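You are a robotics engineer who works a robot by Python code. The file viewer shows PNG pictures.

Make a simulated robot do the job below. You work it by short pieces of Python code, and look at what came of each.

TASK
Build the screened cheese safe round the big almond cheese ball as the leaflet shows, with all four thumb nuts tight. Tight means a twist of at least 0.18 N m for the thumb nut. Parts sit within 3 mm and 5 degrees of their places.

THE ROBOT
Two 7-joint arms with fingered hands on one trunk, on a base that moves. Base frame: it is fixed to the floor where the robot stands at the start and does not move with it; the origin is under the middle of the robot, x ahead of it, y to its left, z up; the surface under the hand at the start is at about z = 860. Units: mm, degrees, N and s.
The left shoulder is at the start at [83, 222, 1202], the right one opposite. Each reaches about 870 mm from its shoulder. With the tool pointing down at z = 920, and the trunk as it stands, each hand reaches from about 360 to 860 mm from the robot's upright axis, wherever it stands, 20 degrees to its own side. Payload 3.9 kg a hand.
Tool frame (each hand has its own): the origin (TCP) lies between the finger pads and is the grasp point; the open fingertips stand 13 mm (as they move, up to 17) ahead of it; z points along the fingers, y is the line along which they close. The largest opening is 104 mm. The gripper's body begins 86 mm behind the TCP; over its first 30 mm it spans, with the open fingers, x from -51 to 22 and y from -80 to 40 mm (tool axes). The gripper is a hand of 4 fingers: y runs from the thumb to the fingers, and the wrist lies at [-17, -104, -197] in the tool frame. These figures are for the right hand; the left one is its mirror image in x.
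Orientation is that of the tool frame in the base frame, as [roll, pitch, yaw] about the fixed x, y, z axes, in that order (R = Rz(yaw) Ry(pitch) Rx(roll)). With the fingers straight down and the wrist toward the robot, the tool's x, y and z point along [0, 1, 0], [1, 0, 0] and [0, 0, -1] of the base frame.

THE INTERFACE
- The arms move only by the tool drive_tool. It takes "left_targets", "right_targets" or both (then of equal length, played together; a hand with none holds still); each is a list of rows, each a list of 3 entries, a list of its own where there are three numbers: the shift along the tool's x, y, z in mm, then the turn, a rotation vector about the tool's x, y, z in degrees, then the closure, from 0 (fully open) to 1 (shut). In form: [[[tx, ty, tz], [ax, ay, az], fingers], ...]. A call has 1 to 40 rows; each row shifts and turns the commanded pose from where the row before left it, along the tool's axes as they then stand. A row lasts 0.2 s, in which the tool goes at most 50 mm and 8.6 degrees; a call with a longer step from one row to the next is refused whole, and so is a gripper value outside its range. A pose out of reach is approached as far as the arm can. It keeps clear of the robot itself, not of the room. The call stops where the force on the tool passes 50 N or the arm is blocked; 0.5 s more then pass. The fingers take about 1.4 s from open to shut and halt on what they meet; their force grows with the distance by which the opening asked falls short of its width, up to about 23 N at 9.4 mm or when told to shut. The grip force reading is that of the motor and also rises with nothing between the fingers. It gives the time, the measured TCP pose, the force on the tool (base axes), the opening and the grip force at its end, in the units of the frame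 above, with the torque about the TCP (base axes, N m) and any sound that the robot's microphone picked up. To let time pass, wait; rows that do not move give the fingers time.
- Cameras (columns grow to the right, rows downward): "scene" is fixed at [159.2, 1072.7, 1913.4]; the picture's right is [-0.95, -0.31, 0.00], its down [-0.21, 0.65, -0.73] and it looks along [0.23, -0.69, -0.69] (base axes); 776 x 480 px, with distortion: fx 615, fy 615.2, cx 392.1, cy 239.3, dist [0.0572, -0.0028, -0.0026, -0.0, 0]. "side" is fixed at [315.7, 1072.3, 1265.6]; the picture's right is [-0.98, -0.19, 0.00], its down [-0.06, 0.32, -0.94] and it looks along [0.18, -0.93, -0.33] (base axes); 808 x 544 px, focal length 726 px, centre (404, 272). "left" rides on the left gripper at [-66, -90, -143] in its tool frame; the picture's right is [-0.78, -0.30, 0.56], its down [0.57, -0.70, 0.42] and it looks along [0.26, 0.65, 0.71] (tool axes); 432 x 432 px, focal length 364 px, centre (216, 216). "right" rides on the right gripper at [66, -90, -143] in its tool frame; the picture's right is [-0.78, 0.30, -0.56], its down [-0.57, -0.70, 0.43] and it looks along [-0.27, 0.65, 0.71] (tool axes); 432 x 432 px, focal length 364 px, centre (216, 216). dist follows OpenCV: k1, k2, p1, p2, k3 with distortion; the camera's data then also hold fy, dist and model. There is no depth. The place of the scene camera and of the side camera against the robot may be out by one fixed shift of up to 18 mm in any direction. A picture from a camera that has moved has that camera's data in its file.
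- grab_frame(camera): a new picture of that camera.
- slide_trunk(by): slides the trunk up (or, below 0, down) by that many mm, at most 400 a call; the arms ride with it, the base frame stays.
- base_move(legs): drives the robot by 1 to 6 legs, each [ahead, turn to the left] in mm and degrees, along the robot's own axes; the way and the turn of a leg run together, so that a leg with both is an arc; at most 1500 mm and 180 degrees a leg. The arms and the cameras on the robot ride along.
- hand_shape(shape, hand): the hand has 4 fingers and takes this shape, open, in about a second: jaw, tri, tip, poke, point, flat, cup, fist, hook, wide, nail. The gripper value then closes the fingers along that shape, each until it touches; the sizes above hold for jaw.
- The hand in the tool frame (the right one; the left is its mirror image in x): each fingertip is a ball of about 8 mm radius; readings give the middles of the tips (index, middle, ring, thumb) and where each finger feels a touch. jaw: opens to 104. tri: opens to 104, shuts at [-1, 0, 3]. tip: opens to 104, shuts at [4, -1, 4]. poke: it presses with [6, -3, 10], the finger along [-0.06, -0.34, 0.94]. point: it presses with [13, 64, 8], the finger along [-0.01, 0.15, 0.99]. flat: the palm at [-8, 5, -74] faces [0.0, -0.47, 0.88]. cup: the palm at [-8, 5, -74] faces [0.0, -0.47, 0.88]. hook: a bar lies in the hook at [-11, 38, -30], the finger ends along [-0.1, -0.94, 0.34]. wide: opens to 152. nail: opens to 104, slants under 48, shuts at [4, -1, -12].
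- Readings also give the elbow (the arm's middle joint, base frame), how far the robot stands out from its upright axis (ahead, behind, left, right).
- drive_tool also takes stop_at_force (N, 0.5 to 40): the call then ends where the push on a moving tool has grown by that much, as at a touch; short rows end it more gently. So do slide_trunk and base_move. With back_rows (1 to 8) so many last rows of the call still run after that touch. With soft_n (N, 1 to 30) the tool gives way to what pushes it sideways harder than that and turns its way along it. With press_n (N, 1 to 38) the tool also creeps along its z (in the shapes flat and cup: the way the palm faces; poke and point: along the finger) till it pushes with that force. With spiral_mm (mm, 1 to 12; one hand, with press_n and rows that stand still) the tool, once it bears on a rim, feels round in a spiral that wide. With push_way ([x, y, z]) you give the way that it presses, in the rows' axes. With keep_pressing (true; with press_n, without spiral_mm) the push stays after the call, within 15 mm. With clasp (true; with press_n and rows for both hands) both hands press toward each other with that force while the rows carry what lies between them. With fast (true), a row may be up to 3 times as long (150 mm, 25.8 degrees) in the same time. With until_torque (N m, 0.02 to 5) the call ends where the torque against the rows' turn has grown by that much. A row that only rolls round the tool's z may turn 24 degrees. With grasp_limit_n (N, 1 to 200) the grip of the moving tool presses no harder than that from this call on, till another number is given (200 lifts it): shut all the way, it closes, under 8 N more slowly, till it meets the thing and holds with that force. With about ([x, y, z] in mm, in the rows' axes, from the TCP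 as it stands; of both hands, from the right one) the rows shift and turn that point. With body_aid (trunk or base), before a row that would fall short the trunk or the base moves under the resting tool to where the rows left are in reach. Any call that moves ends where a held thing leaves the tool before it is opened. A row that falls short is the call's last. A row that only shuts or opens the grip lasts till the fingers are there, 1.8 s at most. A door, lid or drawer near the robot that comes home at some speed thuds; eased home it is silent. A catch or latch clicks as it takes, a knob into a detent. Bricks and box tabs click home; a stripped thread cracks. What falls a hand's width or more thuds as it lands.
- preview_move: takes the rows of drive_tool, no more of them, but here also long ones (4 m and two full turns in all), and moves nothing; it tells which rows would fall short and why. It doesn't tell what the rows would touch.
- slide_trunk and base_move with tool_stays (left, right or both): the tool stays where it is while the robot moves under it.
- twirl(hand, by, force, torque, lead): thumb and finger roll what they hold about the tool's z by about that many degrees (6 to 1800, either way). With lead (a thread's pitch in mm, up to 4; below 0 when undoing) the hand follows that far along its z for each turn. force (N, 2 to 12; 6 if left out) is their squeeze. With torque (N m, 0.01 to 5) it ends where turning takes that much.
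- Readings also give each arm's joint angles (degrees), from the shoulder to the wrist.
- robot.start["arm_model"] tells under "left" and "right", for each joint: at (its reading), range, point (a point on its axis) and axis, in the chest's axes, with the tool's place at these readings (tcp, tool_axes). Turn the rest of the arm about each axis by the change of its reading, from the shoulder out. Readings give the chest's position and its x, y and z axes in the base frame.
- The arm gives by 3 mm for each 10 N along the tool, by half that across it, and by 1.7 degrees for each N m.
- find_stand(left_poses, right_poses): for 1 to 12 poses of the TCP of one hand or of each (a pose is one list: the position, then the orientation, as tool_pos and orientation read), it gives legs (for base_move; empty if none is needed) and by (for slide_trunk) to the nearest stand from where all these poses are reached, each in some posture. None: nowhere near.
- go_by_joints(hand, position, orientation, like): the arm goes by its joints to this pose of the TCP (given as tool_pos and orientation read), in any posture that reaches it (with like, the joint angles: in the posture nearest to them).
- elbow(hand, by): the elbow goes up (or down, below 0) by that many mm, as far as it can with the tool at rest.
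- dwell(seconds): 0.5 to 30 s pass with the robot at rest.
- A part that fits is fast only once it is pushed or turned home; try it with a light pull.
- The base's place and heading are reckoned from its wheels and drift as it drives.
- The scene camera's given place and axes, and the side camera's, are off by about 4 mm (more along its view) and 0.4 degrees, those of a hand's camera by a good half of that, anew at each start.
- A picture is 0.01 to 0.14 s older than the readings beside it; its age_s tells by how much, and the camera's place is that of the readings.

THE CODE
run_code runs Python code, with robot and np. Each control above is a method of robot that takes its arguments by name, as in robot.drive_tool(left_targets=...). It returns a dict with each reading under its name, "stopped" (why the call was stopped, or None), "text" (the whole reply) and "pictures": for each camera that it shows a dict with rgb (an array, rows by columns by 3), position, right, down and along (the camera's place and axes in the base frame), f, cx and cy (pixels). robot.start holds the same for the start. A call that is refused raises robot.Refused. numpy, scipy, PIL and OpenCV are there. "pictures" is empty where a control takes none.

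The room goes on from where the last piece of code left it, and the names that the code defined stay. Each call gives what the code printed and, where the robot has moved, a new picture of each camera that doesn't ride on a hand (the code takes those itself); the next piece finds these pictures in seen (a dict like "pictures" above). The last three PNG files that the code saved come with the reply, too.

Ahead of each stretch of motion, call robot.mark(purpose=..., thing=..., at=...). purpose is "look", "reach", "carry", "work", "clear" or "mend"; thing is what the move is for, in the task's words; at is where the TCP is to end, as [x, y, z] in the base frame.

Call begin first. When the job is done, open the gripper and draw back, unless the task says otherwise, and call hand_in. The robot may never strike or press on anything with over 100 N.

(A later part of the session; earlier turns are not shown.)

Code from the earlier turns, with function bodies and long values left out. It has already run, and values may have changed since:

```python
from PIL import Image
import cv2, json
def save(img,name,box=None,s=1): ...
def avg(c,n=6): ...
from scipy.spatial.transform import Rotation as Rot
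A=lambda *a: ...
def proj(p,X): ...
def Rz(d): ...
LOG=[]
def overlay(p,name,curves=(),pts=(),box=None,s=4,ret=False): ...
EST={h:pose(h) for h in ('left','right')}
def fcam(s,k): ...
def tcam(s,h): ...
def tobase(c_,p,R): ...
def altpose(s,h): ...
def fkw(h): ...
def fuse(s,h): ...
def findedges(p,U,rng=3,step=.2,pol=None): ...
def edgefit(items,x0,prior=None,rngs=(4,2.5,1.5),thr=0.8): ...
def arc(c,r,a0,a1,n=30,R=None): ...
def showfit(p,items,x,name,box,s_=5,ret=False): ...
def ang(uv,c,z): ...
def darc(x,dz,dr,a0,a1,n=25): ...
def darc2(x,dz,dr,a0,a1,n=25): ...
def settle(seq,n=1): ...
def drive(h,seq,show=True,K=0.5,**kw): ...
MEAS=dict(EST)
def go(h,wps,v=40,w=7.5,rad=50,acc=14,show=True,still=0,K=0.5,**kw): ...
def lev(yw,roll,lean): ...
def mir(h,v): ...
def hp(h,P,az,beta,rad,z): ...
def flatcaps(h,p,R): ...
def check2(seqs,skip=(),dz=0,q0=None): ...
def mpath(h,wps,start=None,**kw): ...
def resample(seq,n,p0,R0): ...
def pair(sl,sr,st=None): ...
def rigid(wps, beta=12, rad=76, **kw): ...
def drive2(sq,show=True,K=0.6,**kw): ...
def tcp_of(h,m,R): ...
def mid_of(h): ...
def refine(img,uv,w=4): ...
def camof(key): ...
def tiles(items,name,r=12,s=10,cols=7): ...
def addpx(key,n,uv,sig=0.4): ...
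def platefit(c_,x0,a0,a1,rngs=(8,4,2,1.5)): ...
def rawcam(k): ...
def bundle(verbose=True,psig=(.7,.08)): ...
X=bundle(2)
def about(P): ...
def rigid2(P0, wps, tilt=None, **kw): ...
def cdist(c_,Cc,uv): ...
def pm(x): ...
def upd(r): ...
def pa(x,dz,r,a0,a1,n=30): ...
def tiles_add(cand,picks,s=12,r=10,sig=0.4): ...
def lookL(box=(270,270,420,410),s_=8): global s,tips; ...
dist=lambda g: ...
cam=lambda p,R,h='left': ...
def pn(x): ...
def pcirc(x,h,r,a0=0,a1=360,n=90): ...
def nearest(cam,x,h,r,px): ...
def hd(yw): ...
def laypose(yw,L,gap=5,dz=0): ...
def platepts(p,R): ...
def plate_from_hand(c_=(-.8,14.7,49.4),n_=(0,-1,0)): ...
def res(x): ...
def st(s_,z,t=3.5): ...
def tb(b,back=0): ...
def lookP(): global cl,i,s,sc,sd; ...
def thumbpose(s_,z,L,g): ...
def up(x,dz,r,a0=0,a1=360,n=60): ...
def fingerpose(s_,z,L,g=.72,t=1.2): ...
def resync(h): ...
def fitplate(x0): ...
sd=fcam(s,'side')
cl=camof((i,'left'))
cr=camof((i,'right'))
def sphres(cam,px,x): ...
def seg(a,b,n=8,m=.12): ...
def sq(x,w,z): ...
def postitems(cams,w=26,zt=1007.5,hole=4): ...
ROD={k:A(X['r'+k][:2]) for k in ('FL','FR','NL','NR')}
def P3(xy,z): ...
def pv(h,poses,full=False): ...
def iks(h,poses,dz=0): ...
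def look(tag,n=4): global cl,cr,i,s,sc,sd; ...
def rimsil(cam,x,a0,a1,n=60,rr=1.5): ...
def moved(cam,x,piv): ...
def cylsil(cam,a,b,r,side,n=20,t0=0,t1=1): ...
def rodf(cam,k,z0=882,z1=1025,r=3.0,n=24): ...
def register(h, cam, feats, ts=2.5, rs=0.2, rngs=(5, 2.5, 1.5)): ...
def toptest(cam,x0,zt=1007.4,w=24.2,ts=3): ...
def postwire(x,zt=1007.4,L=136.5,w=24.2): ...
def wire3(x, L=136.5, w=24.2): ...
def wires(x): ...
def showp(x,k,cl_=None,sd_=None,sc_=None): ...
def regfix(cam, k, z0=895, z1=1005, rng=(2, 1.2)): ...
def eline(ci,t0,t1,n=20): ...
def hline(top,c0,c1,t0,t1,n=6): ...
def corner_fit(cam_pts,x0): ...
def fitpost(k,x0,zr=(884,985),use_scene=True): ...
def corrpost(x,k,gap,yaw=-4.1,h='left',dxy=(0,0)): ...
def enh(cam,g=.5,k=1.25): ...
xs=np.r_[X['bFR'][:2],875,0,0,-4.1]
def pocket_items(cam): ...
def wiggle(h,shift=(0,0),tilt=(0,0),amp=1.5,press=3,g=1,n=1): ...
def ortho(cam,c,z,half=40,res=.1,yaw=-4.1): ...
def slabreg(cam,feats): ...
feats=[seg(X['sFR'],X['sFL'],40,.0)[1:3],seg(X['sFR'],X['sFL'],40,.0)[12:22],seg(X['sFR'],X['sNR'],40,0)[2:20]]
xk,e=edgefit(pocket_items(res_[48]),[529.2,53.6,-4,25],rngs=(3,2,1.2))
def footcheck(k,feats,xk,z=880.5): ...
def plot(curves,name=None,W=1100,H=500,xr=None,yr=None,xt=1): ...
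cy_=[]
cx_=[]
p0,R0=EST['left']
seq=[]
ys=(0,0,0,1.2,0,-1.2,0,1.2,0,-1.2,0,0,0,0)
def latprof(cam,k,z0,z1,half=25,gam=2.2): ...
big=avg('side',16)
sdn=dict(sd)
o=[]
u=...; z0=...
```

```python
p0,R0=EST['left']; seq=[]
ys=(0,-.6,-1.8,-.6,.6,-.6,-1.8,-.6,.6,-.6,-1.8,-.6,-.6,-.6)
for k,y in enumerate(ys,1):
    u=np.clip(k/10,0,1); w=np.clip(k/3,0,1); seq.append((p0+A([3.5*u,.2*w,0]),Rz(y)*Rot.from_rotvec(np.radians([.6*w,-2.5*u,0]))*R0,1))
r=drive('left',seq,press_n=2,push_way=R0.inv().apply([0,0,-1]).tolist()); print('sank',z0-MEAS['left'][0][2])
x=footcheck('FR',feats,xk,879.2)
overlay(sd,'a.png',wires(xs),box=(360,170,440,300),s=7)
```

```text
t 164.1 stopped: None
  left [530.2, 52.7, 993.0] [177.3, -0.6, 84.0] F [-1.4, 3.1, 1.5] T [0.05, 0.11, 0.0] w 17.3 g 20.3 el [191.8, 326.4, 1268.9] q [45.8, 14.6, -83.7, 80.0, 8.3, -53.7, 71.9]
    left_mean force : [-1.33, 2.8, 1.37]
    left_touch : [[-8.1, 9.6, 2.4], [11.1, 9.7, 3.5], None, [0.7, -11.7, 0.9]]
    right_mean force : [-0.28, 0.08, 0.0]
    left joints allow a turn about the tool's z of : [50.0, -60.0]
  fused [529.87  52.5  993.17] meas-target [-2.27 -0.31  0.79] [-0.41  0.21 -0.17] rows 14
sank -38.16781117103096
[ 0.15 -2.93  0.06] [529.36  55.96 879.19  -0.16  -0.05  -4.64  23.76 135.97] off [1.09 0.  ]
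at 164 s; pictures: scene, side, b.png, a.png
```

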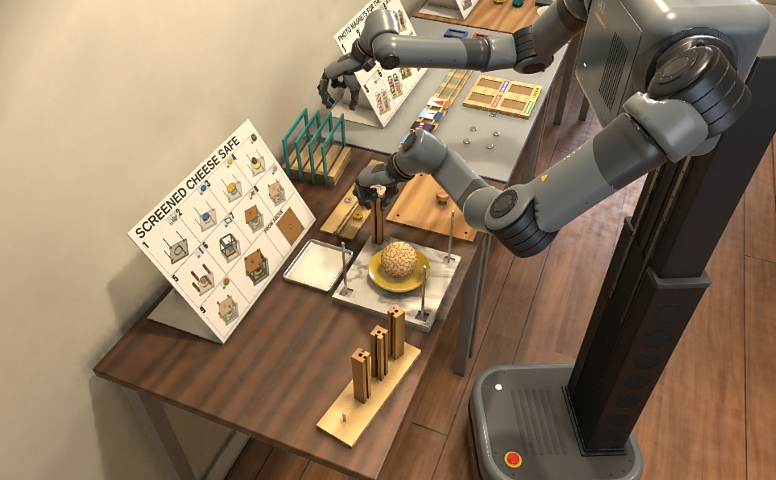

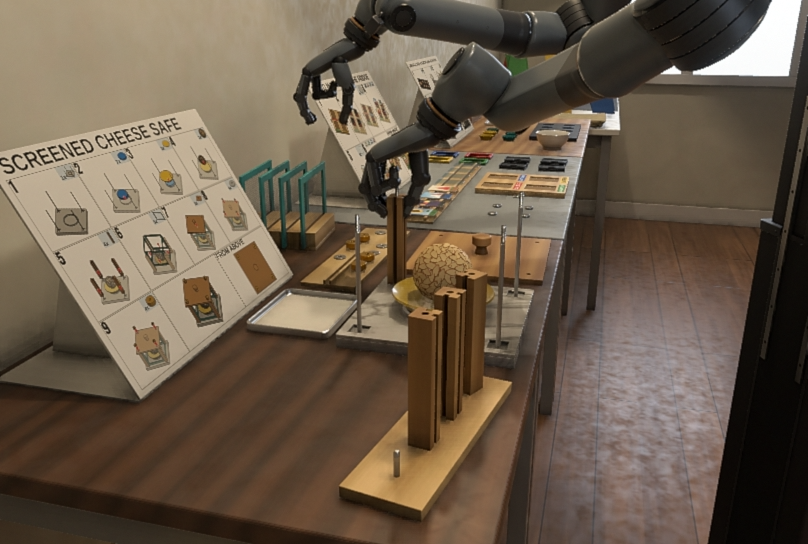

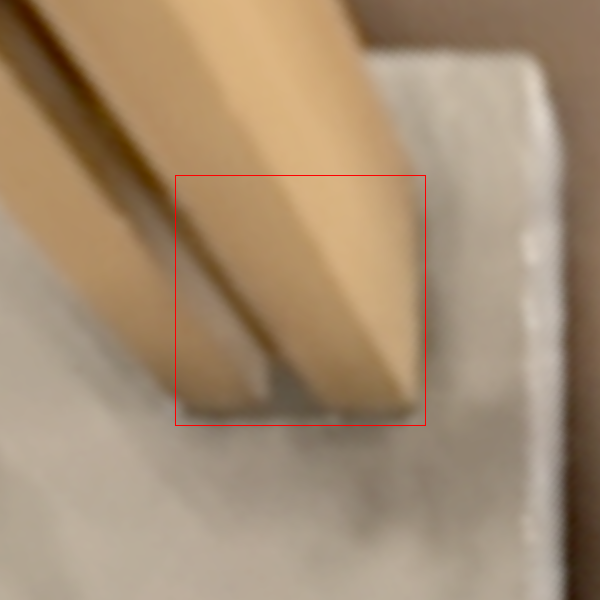

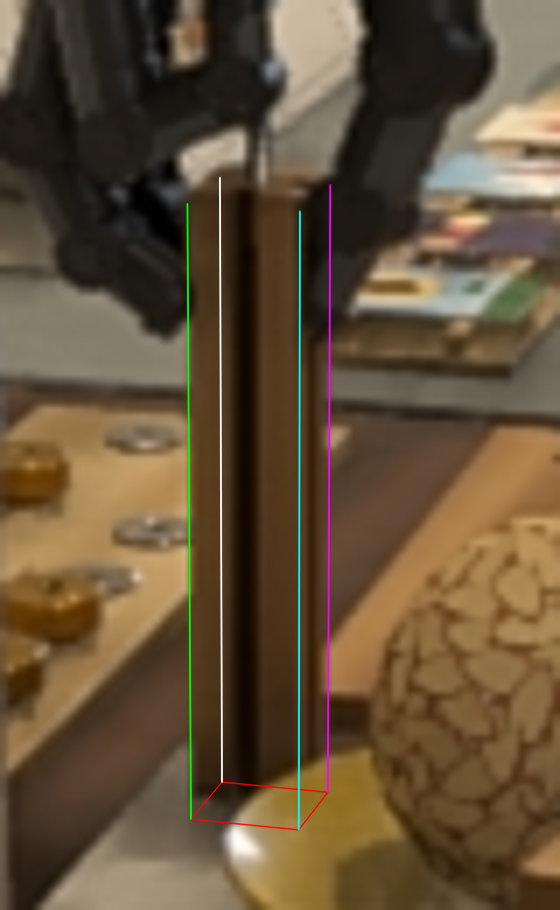

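```python
p0,R0=EST['left']; zr=MEAS['left'][0][2]; seq=[]
ys=(.4,.4,.4,.4,1.2,.4,-.4,.4,1.2,.4,-.4,.4,.4,.4,.4)
for k,y in enumerate(ys,1):
    w=np.clip(k/4,0,1); u=np.clip((k-4)/8,0,1)
    seq.append((p0+A([-1*w-.7*u,1.2*w+1.8*u,0]),Rz(y)*Rot.from_rotvec(np.radians([1.2*w+2.2*u,2.3*w+.9*u,0]))*R0,1))
r=drive('left',seq,press_n=2,push_way=R0.inv().apply([0,0,-1]).tolist()); print('sank',zr-MEAS['left'][0][2])
x=footcheck('FR',feats,xk,879.2)
overlay(sd,'a.png',wires(xs),box=(360,170,440,300),s=7)
```

```text
t 167.3 stopped: None
  left [528.7, 54.5, 991.5] [-179.3, -3.8, 84.3] F [0.8, -0.6, 1.7] T [-0.04, -0.07, -0.03] w 17.1 g 20.2 el [199.0, 319.4, 1273.9] q [47.5, 12.6, -83.8, 78.6, 12.4, -58.1, 68.7]
    left_mean force : [0.61, -0.51, 1.74]
    left_touch : [[-7.3, 9.9, 3.3], [11.6, 8.6, 3.2], None, [-1.0, -11.9, -0.1]]
    right_mean force : [-0.4, 0.19, -0.03]
    left joints allow a turn about the tool's z of : [50.0, -50.0]
  fused [528.77  54.   992.21] meas-target [ 0.61 -1.5  -0.95] [ 0.17 -0.22 -0.04] rows 15
sank 0.9538534861865173
[-1.27 -2.59 -0.69] [528.2   55.87 879.21  -0.29   0.28  -2.49  23.5  136.01] off [-0.08 -0.09]
at 167 s; pictures: scene, side, b.png, a.png
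```

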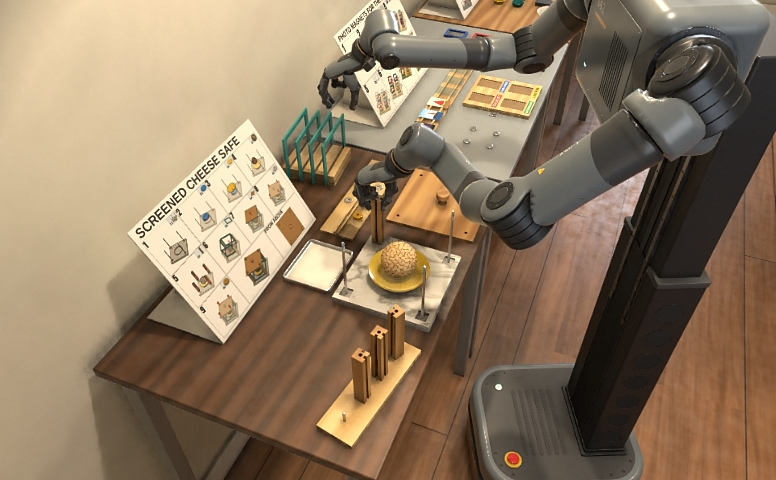

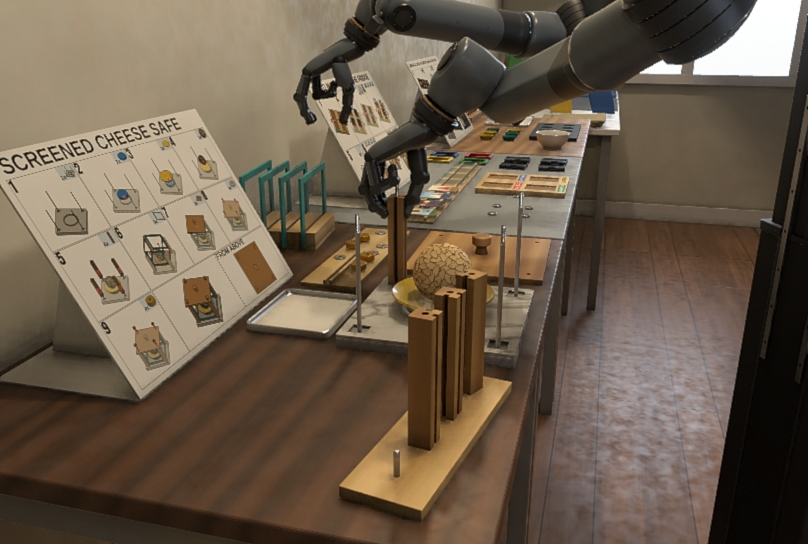

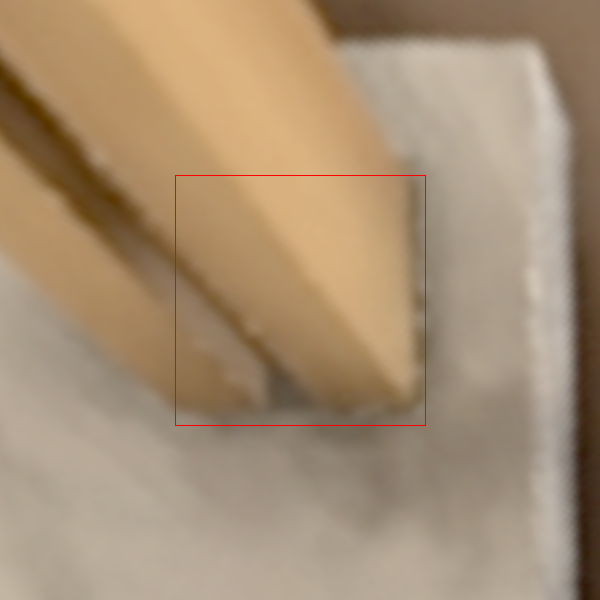

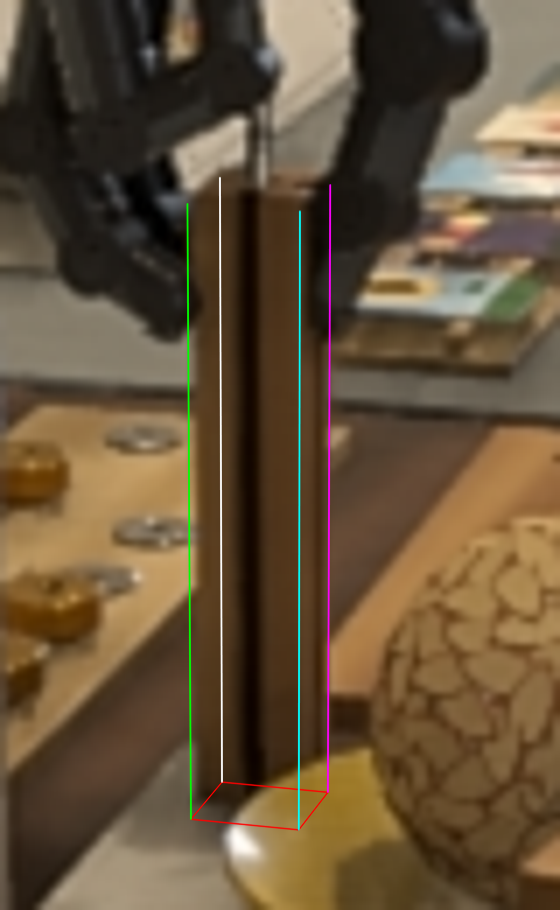

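```python
low=lambda P:np.c_[P[:,:2],np.full(len(P),861.5)]
feats=[seg(X['sFR'],X['sFL'],80,.0)[2:6],seg(X['sFR'],X['sFL'],40,.0)[12:24],low(seg(X['sFR'],X['sNR'],40,0)[3:22])]
def slabreg(cam,feats,k='FR'):
    items=[(cam,(lambda P:lambda y:P3(ROD[k],0)+Rz(y[2]).apply(P-P3(ROD[k],0))+A([y[0],y[1],0]))(P)) for P in feats]
    return edgefit(items,[0,-.7,0],prior=lambda y:A([y[2]/.1]),rngs=(2.2,1.5,1.2))
RC={}
for j in range(47,len(LOG)):
    c_=camof((j,'left')); y,e=slabreg(c_,feats); RC[j]=moved(c_,np.r_[-y[0],-y[1],0,0,0,-y[2]],P3(ROD['FR'],879.2))
    if j<50: xk,e=edgefit(pocket_items(RC[j]),[529,54,-4,24.5],rngs=(2,1.5,1.2)); print(j,y,'pocket',xk.round(2).tolist())
xk=edgefit(pocket_items(RC[48]),[529,54,-4,24.5],rngs=(2,1.5,1.2))[0]
def footfit(c1,xk,z=879.2,yaw=-4.2):
    it=[(c1,eline(3,.04,.9,30)),(c1,eline(1,.02,.55,25)),(c1,eline(2,.04,.85,15)),(c1,hline(1,2,3,.1,.9,10)),(c1,hline(1,1,2,.68,.92,3)),(c1,hline(0,2,3,.15,.85,12)),(c1,hline(0,1,2,.08,.3,4)),(c1,hline(0,1,2,.7,.92,4))]
    return edgefit(it,np.r_[xk[:2],z,0,0,yaw,24,136],prior=lambda x:A([(x[6]-23.8)/.2,(x[7]-136)/.3,(x[2]-z)/.2,x[3]/.5,x[4]/.5]),rngs=(2,1.5,1.2))[0]
T=[]
for j in [48]+list(range(50,len(LOG))):
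    if j>=50:
        x=footfit(RC[j],xk,881.7 if j==53 else 879.2); print(j,(x[:2]-xk[:2]).round(2).tolist(),x[3:7].round(2).tolist())
    o=ortho(enh(RC[j],.45,1.45),xk[:2],879.2,half=18,res=.1); n=o.shape[0]; hw=124
    cv2.rectangle(o,(n//2-hw,n//2-hw),(n//2+hw,n//2+hw),(255,0,0),1); cv2.putText(o,str(j),(4,16),0,.6,(0,0,255),2); T.append(o)
while len(T)%4: T.append(T[0]*0)
Image.fromarray(np.vstack([np.hstack(T[a:a+4]) for a in range(0,len(T),4)])).save('a.png')
```

```text
47 [ 0.6 -1.4 -0. ] pocket [528.2, 54.17, -3.73, 23.96]
48 [ 0.2 -1.9 -0. ] pocket [528.13, 54.11, -4.22, 24.06]
49 [ 0.5 -1.6 -0. ] pocket [528.19, 54.14, -4.08, 24.05]
50 [0.08, 0.58] [0.27, 0.15, -4.82, 23.74]
51 [-0.08, 0.45] [0.11, -0.07, -4.83, 23.75]
52 [0.05, 0.41] [0.09, -0.1, -4.76, 23.76]
53 [-0.12, -0.55] [-0.38, 0.05, -4.63, 23.75]
54 [-0.03, -0.51] [-0.08, 0.12, -4.75, 23.77]
55 [0.35, -0.36] [0.12, -0.29, -4.18, 23.8]
56 [0.05, -0.52] [-0.08, -0.22, -3.65, 23.77]
57 [0.68, -0.79] [-0.16, 0.1, -4.72, 23.77]
58 [0.12, 0.6] [-0.01, -0.06, -3.3, 23.74]
at 167 s; pictures: a.png
```

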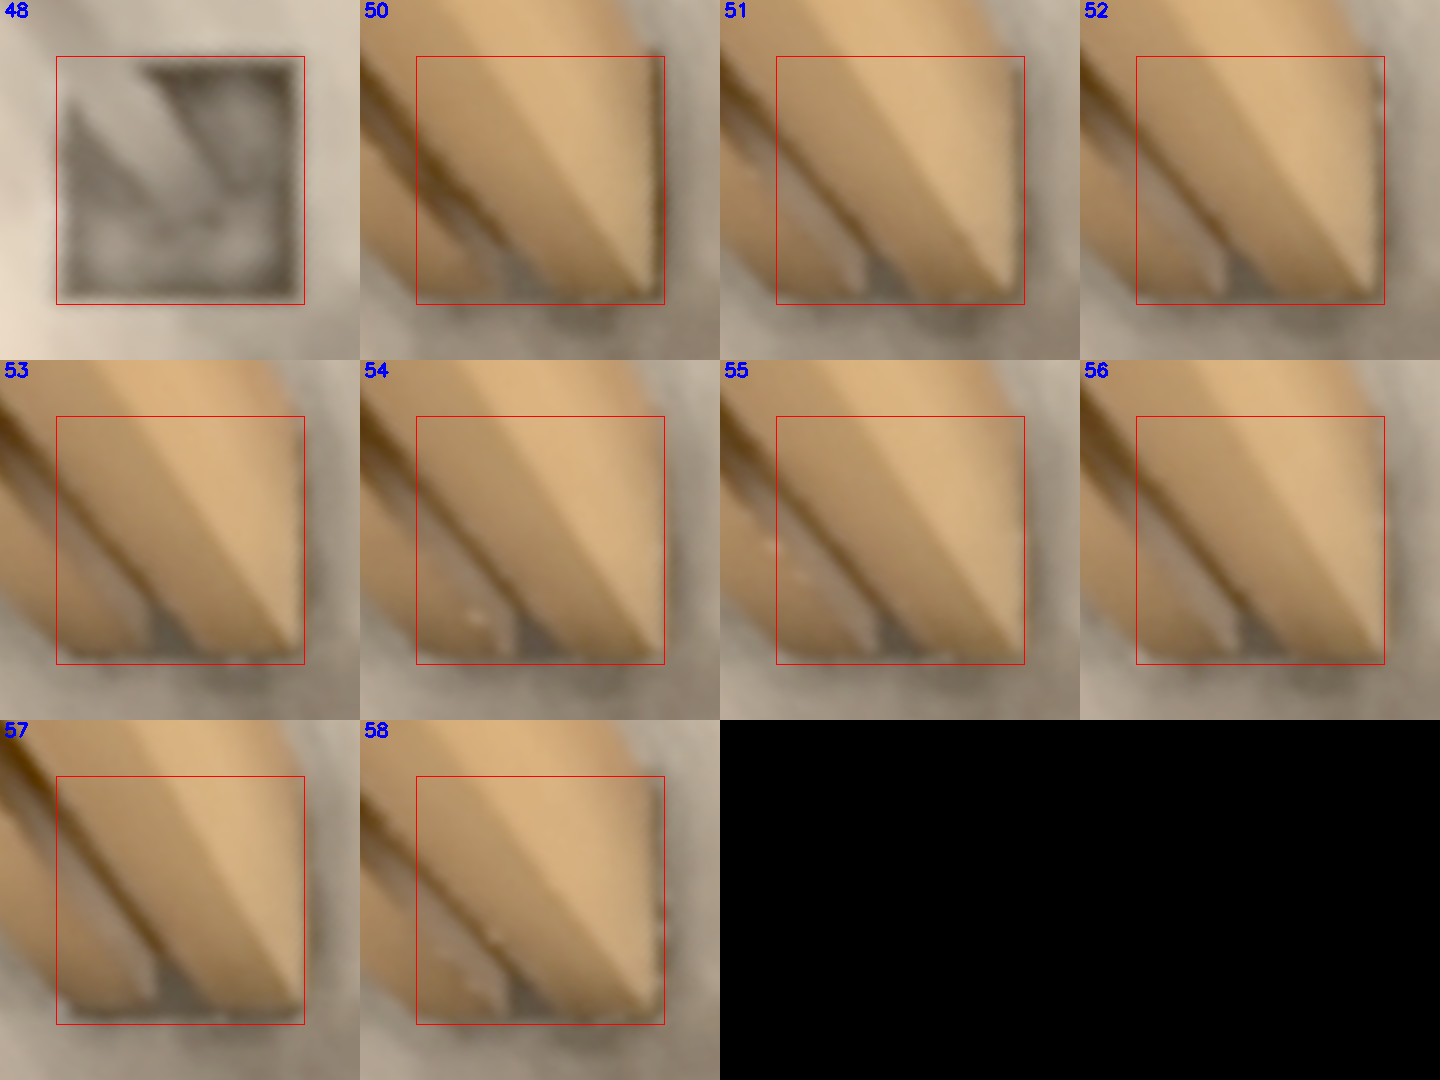

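```python
def footnow(k,feats,xk,z):
    look('foot',10); y,e=slabreg(cl,feats,k); c1=moved(cl,np.r_[-y[0],-y[1],0,0,0,-y[2]],P3(ROD[k],879.2)); x=footfit(c1,xk,z)
    print('reg',y.round(2).tolist(),'off',(x[:2]-xk[:2]).round(2).tolist(),'z',x[2].round(1),'tilt,yaw',x[3:6].round(2).tolist())
    o=ortho(enh(c1,.45,1.45),xk[:2],879.2,half=24,res=.1); n=o.shape[0]; hw=124
    cv2.rectangle(o,(n//2-hw,n//2-hw),(n//2+hw,n//2+hw),(255,0,0),1); Image.fromarray(o).save('b.png'); return x
p0,R0=EST['left']; R1=Rz(-.6)*Rot.from_rotvec(np.radians([-1.5,-1.2,0]))*R0
r=drive('left',settle([(p0+A([.3,-.3,1.6]),R1,1),(p0+A([.6,-.6,3.2]),R1,1)],2),K=0)
x=footnow('FR',feats,xk,879.2+max(0,MEAS['left'][0][2]-992.7))
```

```text
t 168.3 stopped: None
  left [529.5, 53.0, 995.2] [179.7, -2.5, 83.8] F [-0.6, -0.4, -0.8] T [0.02, -0.01, 0.03] w 17.1 g 20.2 el [195.8, 323.8, 1275.3] q [47.0, 13.7, -83.4, 79.8, 11.5, -56.7, 69.0]
    left_mean force : [-0.32, -0.19, -0.69]
    left_touch : [[-8.4, 10.2, 2.8], [11.6, 8.8, 3.0], None, [-0.2, -12.2, 0.6]]
    right_mean force : [-0.58, -0.34, 0.31]
    left joints allow a turn about the tool's z of : [50.0, -50.0]
  fused [529.64  53.13 995.37] meas-target [ 0.26 -0.27 -0.05] [0.15 0.3  0.06] rows 4
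reg [-0.4, -1.21, 0.0] off [0.35, 0.66] z 881.9 tilt,yaw [-0.12, 0.31, -4.79]
at 168 s; pictures: scene, side, b.png
```

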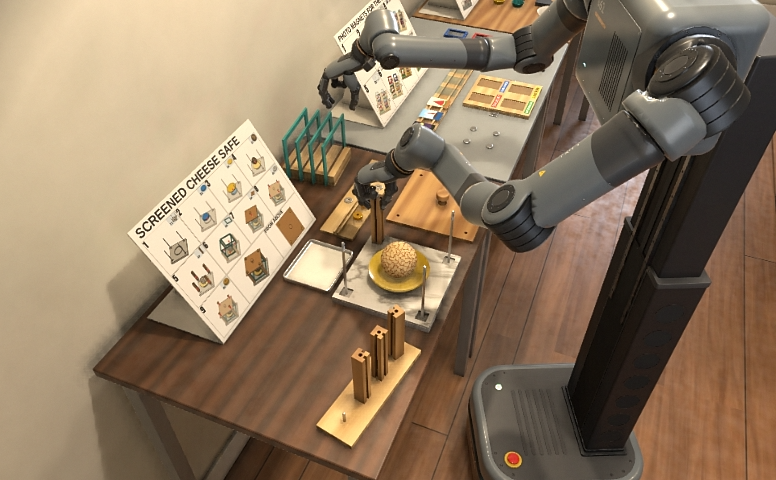

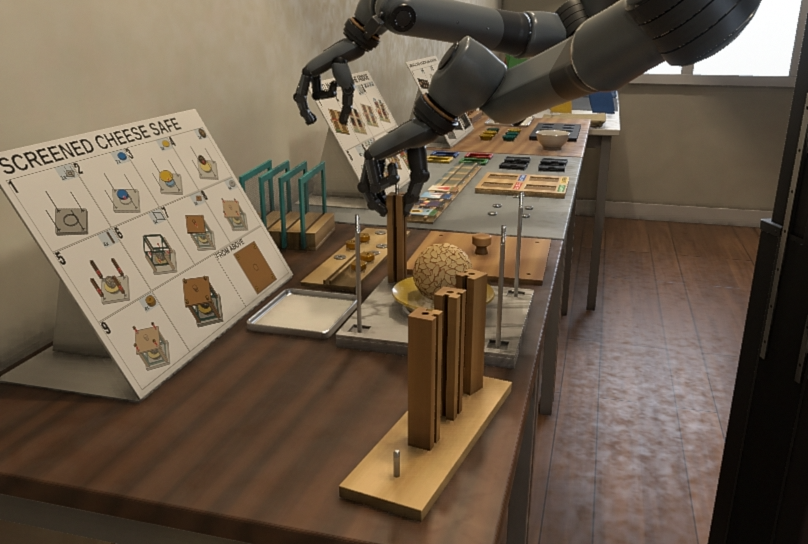

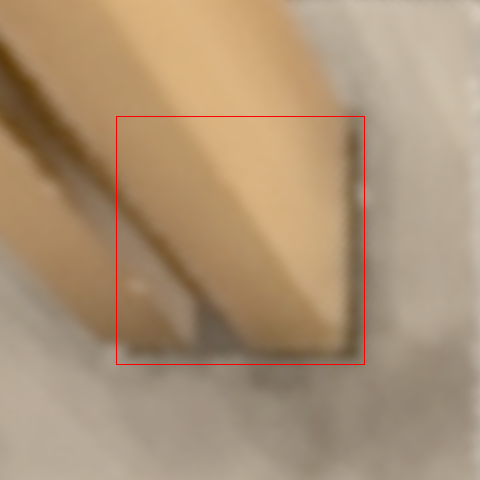

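```python
p0,R0=EST['left']; R1=Rz(.5)*Rot.from_rotvec(np.radians([-.33,.13,0]))*R0
r=drive('left',settle([(p0,R1,1)],2),K=0)
x=footnow('FR',feats,xk,879.2+max(0,MEAS['left'][0][2]-992.7))
```

```text
t 168.9 stopped: None
  left [529.4, 53.1, 995.2] [179.2, -2.2, 84.4] F [0.0, -2.5, -0.5] T [0.01, -0.02, 0.01] w 17.1 g 20.4 el [194.0, 323.8, 1273.4] q [46.7, 13.8, -83.2, 79.9, 11.1, -56.6, 69.6]
    left_mean force : [-0.01, -1.31, -0.45]
    left_touch : [[-8.3, 9.6, 2.7], [10.5, 8.9, 3.1], None, [-0.1, -12.2, -0.3]]
    right_mean force : [0.32, -0.19, -0.21]
    left joints allow a turn about the tool's z of : [50.0, -50.0]
  fused [529.61  53.24 995.38] meas-target [ 0.24 -0.16 -0.03] [ 0.06 -0.14  0.1 ] rows 3
reg [-0.1, -1.08, 0.0] off [0.52, 0.63] z 881.9 tilt,yaw [-0.09, 0.11, -4.4]
at 169 s; pictures: scene, side, b.png
```

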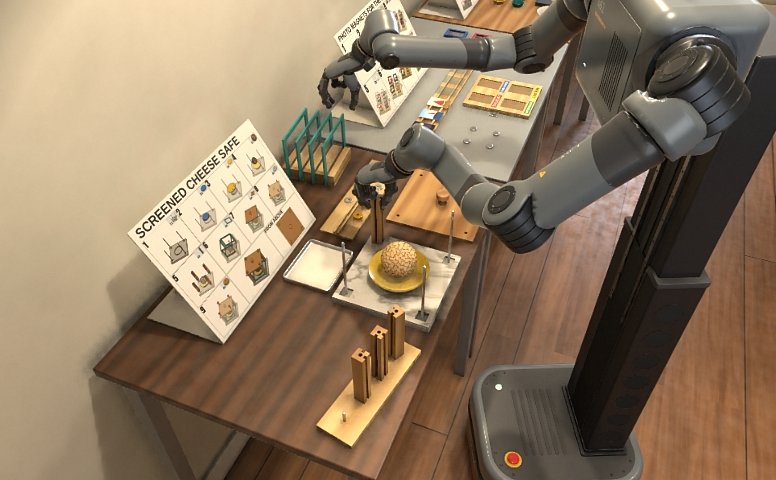

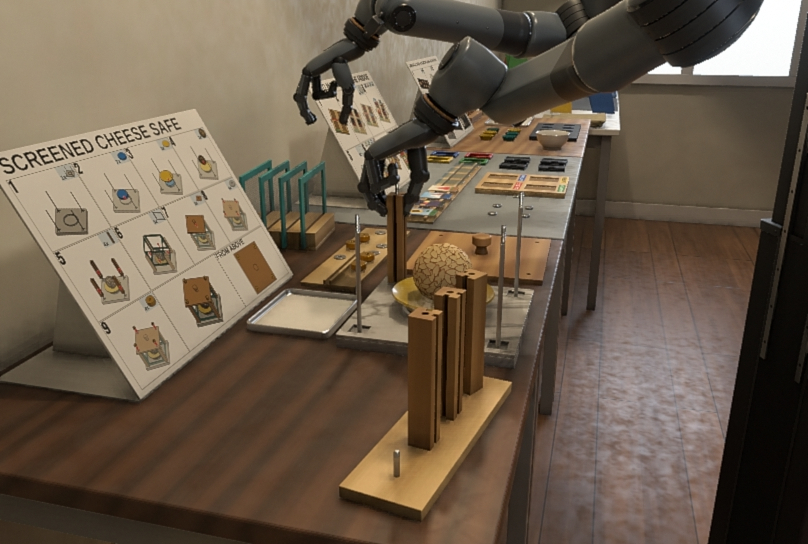

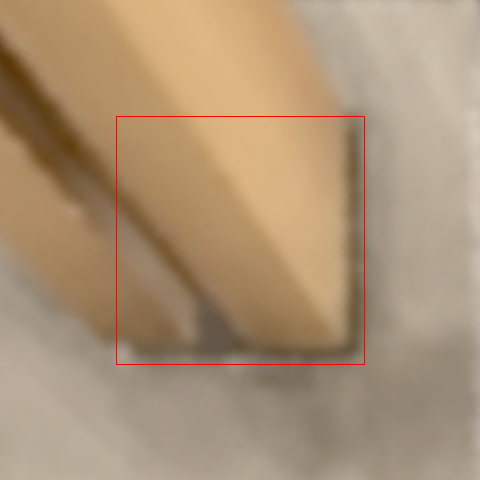

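```python
p0,R0=EST['left']; R1=Rz(.1)*Rot.from_rotvec(np.radians([-.3,.35,0]))*R0
r=drive('left',settle([(p0+A([-.4,-.5,-1.2]),R1,1),(p0+A([-.8,-.7,-2.4]),R1,1)],2),K=0)
x=footnow('FR',feats,xk,879.2+max(0,MEAS['left'][0][2]-992.7))
```

```text
t 169.8 stopped: None
  left [528.3, 53.5, 992.6] [179.6, -2.0, 84.3] F [1.8, -0.4, 0.7] T [0.01, -0.03, -0.02] w 17.1 g 20.2 el [192.3, 322.5, 1272.8] q [46.5, 13.5, -83.2, 79.4, 11.4, -56.4, 69.4]
    left_mean force : [0.62, 0.22, 0.41]
    left_touch : [[-7.9, 9.8, 3.5], [11.0, 8.9, 3.0], None, [-0.1, -11.6, -0.3]]
    right_mean force : [-0.29, -0.6, 0.29]
    left joints allow a turn about the tool's z of : [50.0, -50.0]
  fused [528.64  53.37 992.4 ] meas-target [ 0.07  0.67 -0.62] [ 0.15 -0.05  0.01] rows 4
reg [-0.01, -0.77, 0.01] off [0.34, 0.73] z 879.2 tilt,yaw [-0.04, -0.32, -4.47]
at 170 s; pictures: scene, side, b.png
```

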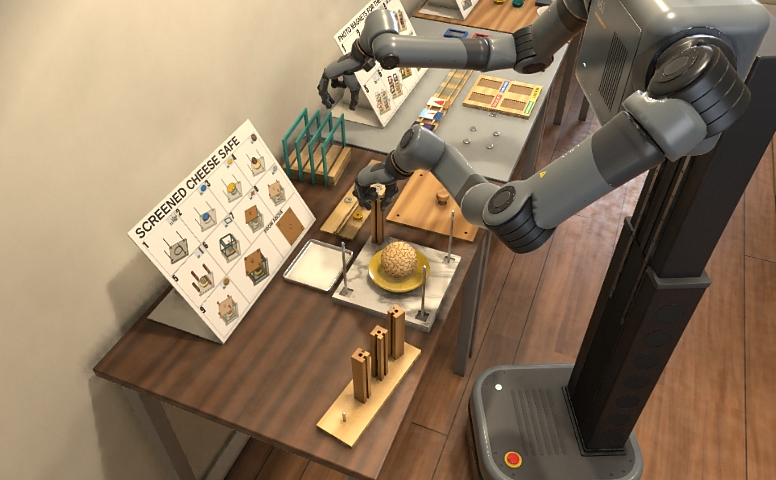

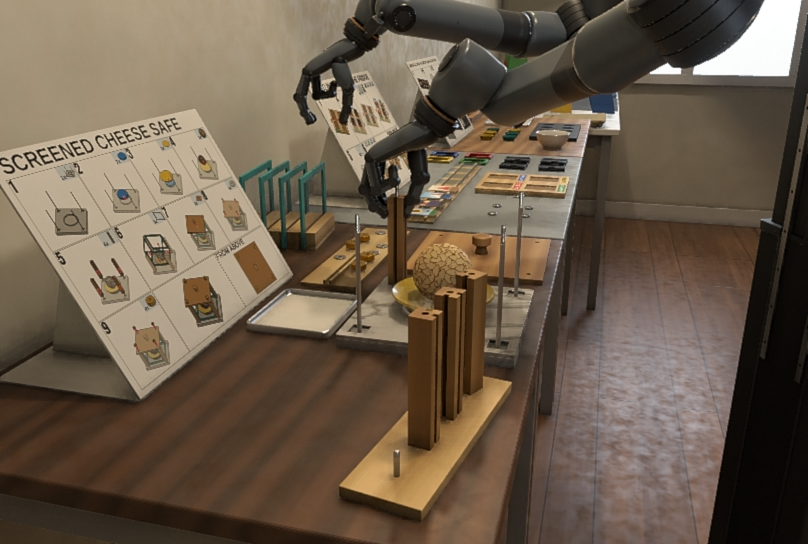

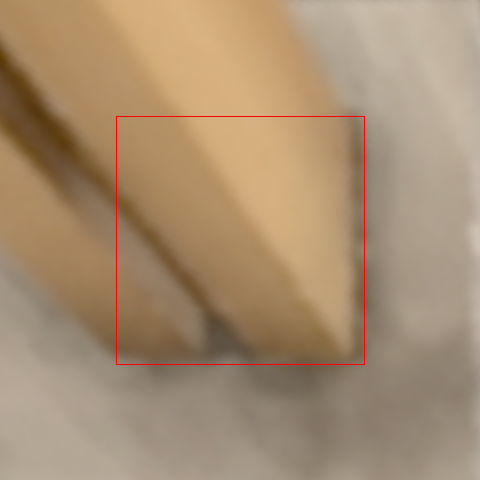

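```python
p0,R0=EST['left']; zr=MEAS['left'][0][2]
seq=[(p0+A([0,-.8*u,-.3*u]),Rz(.25*min(1,3*u))*Rot.from_rotvec(np.radians([-2.2*u,0,0]))*R0,1) for u in np.linspace(.1,1,10)]
r=drive('left',settle(seq,1),K=0)
x=footnow('FR',feats,xk,879.2); print('sank',zr-MEAS['left'][0][2])
```

```text
t 172.1 stopped: None
  left [528.3, 53.0, 992.7] [179.4, 0.4, 84.7] F [0.9, 1.4, 0.5] T [0.08, -0.04, -0.02] w 17.7 g 20.2 el [190.6, 325.3, 1271.3] q [45.6, 14.3, -82.3, 80.0, 11.5, -54.6, 70.0]
    left_touch : [[-8.4, 9.6, 3.0], [11.2, 9.0, 2.6], None, [-0.2, -12.2, -0.1]]
    left joints allow a turn about the tool's z of : [50.0, -60.0]
  fused [528.94  52.46 992.9 ] meas-target [0.37 0.55 0.19] [ 0.03 -0.03  0.11] rows 11
reg [0.68, -0.69, -0.01] off [-0.14, 0.14] z 879.2 tilt,yaw [0.23, -0.06, -3.98]
sank -0.5013093507340045
at 172 s; pictures: scene, side, b.png
```

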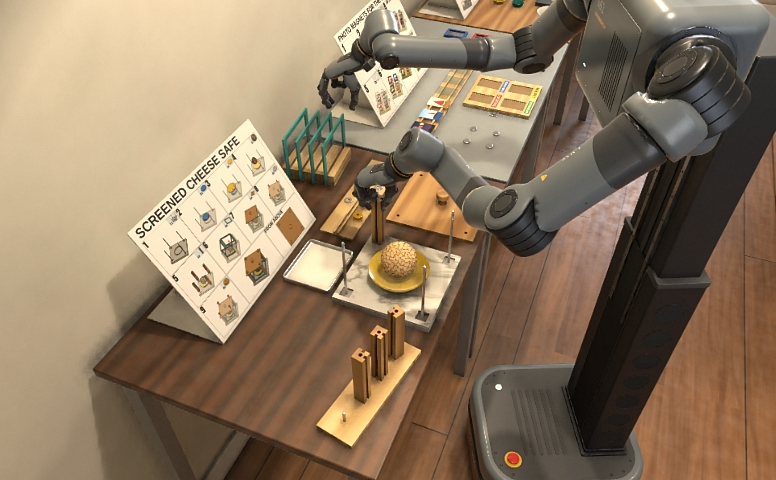

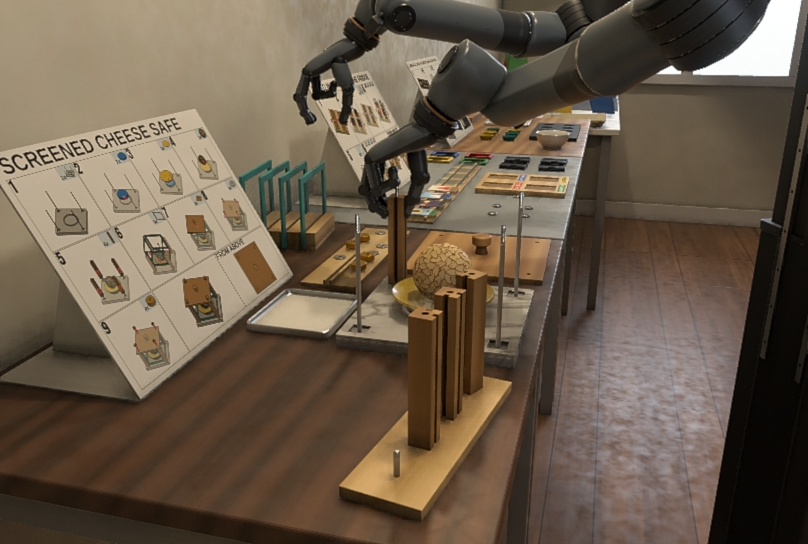

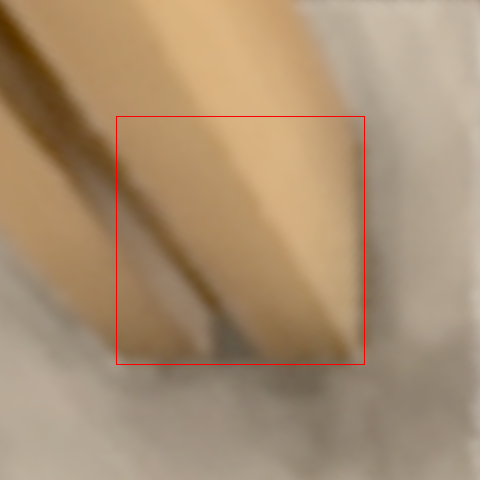

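```python
p0,R0=EST['left']; zr=MEAS['left'][0][2]
seq=[(p0+A([0,.3*u,0]),Rot.from_rotvec(np.radians([1.4*u,0,0]))*R0,1) for u in (0,0,.25,.5,.75,1,1,1)]
r=drive('left',seq,press_n=8,push_way=R0.inv().apply([0,0,-1]).tolist()); print('sank',zr-MEAS['left'][0][2])
x=footnow('FR',feats,xk,879.2)
overlay(sd,'a.png',wires(xs),box=(360,170,440,300),s=7)
```

```text
t 173.9 stopped: None
  left [528.6, 52.7, 992.7] [179.4, -0.8, 84.7] F [0.8, 3.6, 6.6] T [0.0, 0.03, -0.03] w 17.9 g 19.7 el [193.1, 321.2, 1267.9] q [45.8, 13.6, -82.7, 79.3, 10.9, -55.4, 69.8]
    left_mean force : [0.76, 2.95, 7.92]
    left_touch : [[-8.4, 9.6, 3.0], [11.0, 9.0, 3.5], None, [-0.2, -12.8, -0.4]]
    right_mean force : [-0.18, 0.02, 0.0]
    left joints allow a turn about the tool's z of : [50.0, -50.0]
  fused [528.66  52.5  992.13] meas-target [ 0.08  0.3  -0.59] [-0.24 -0.25  0.11] rows 8
sank 0.7715718418500046
reg [0.07, -0.54, 0.0] off [-0.31, -0.16] z 879.2 tilt,yaw [0.12, 0.05, -3.99]
at 174 s; pictures: scene, side, b.png, a.png
```

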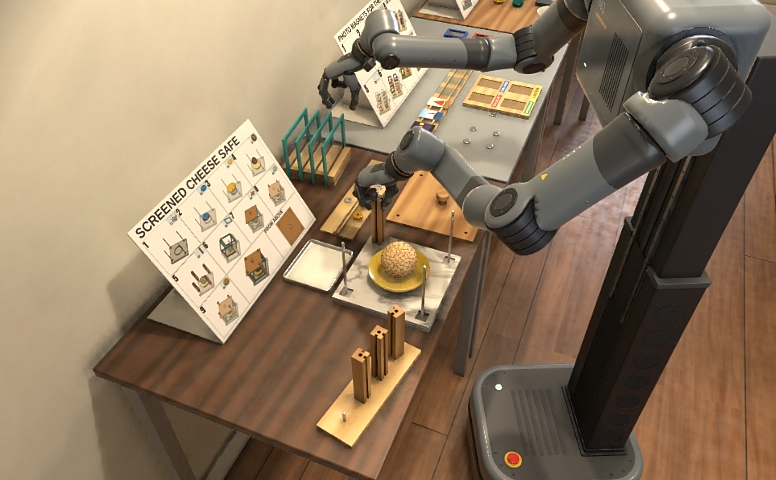

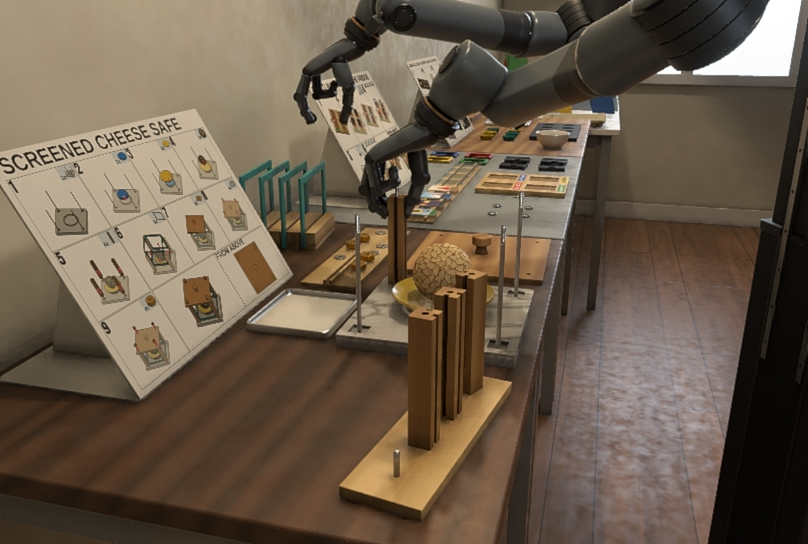

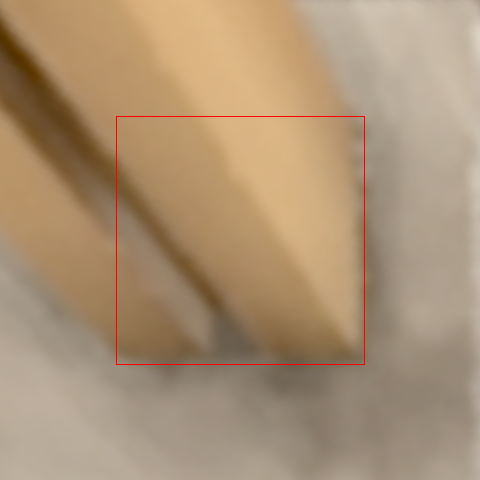

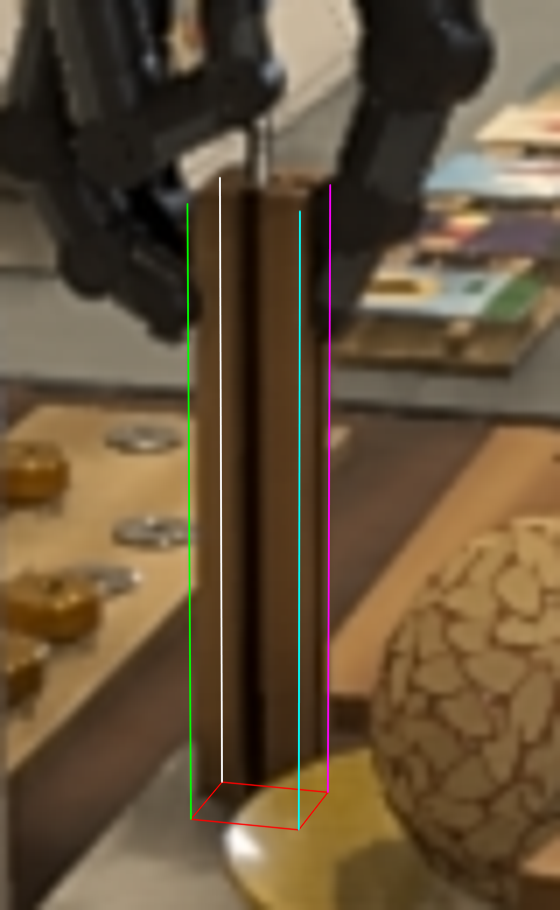

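```python
im=avg('right',8); cr['rgb']=im['rgb']
cv=[]
for k in ('s4','s3'):
    a=A(X[k+'L']); cv.append(np.array([a,P3(a,861.5)]))
overlay(cr,'a.png',cv,pts=[P3(X['s4L'],z) for z in (861.5,866.5,871.5)],box=(30,210,150,330),s=9)
save(LOG[40]['right']['rgb'],'b.png',box=(150,0,432,220),s=4.5)
save(LOG[41]['right']['rgb'],'c.png',box=(200,50,330,170),s=9)
```

```text
at 174 s; pictures: a.png, b.png, c.png
```

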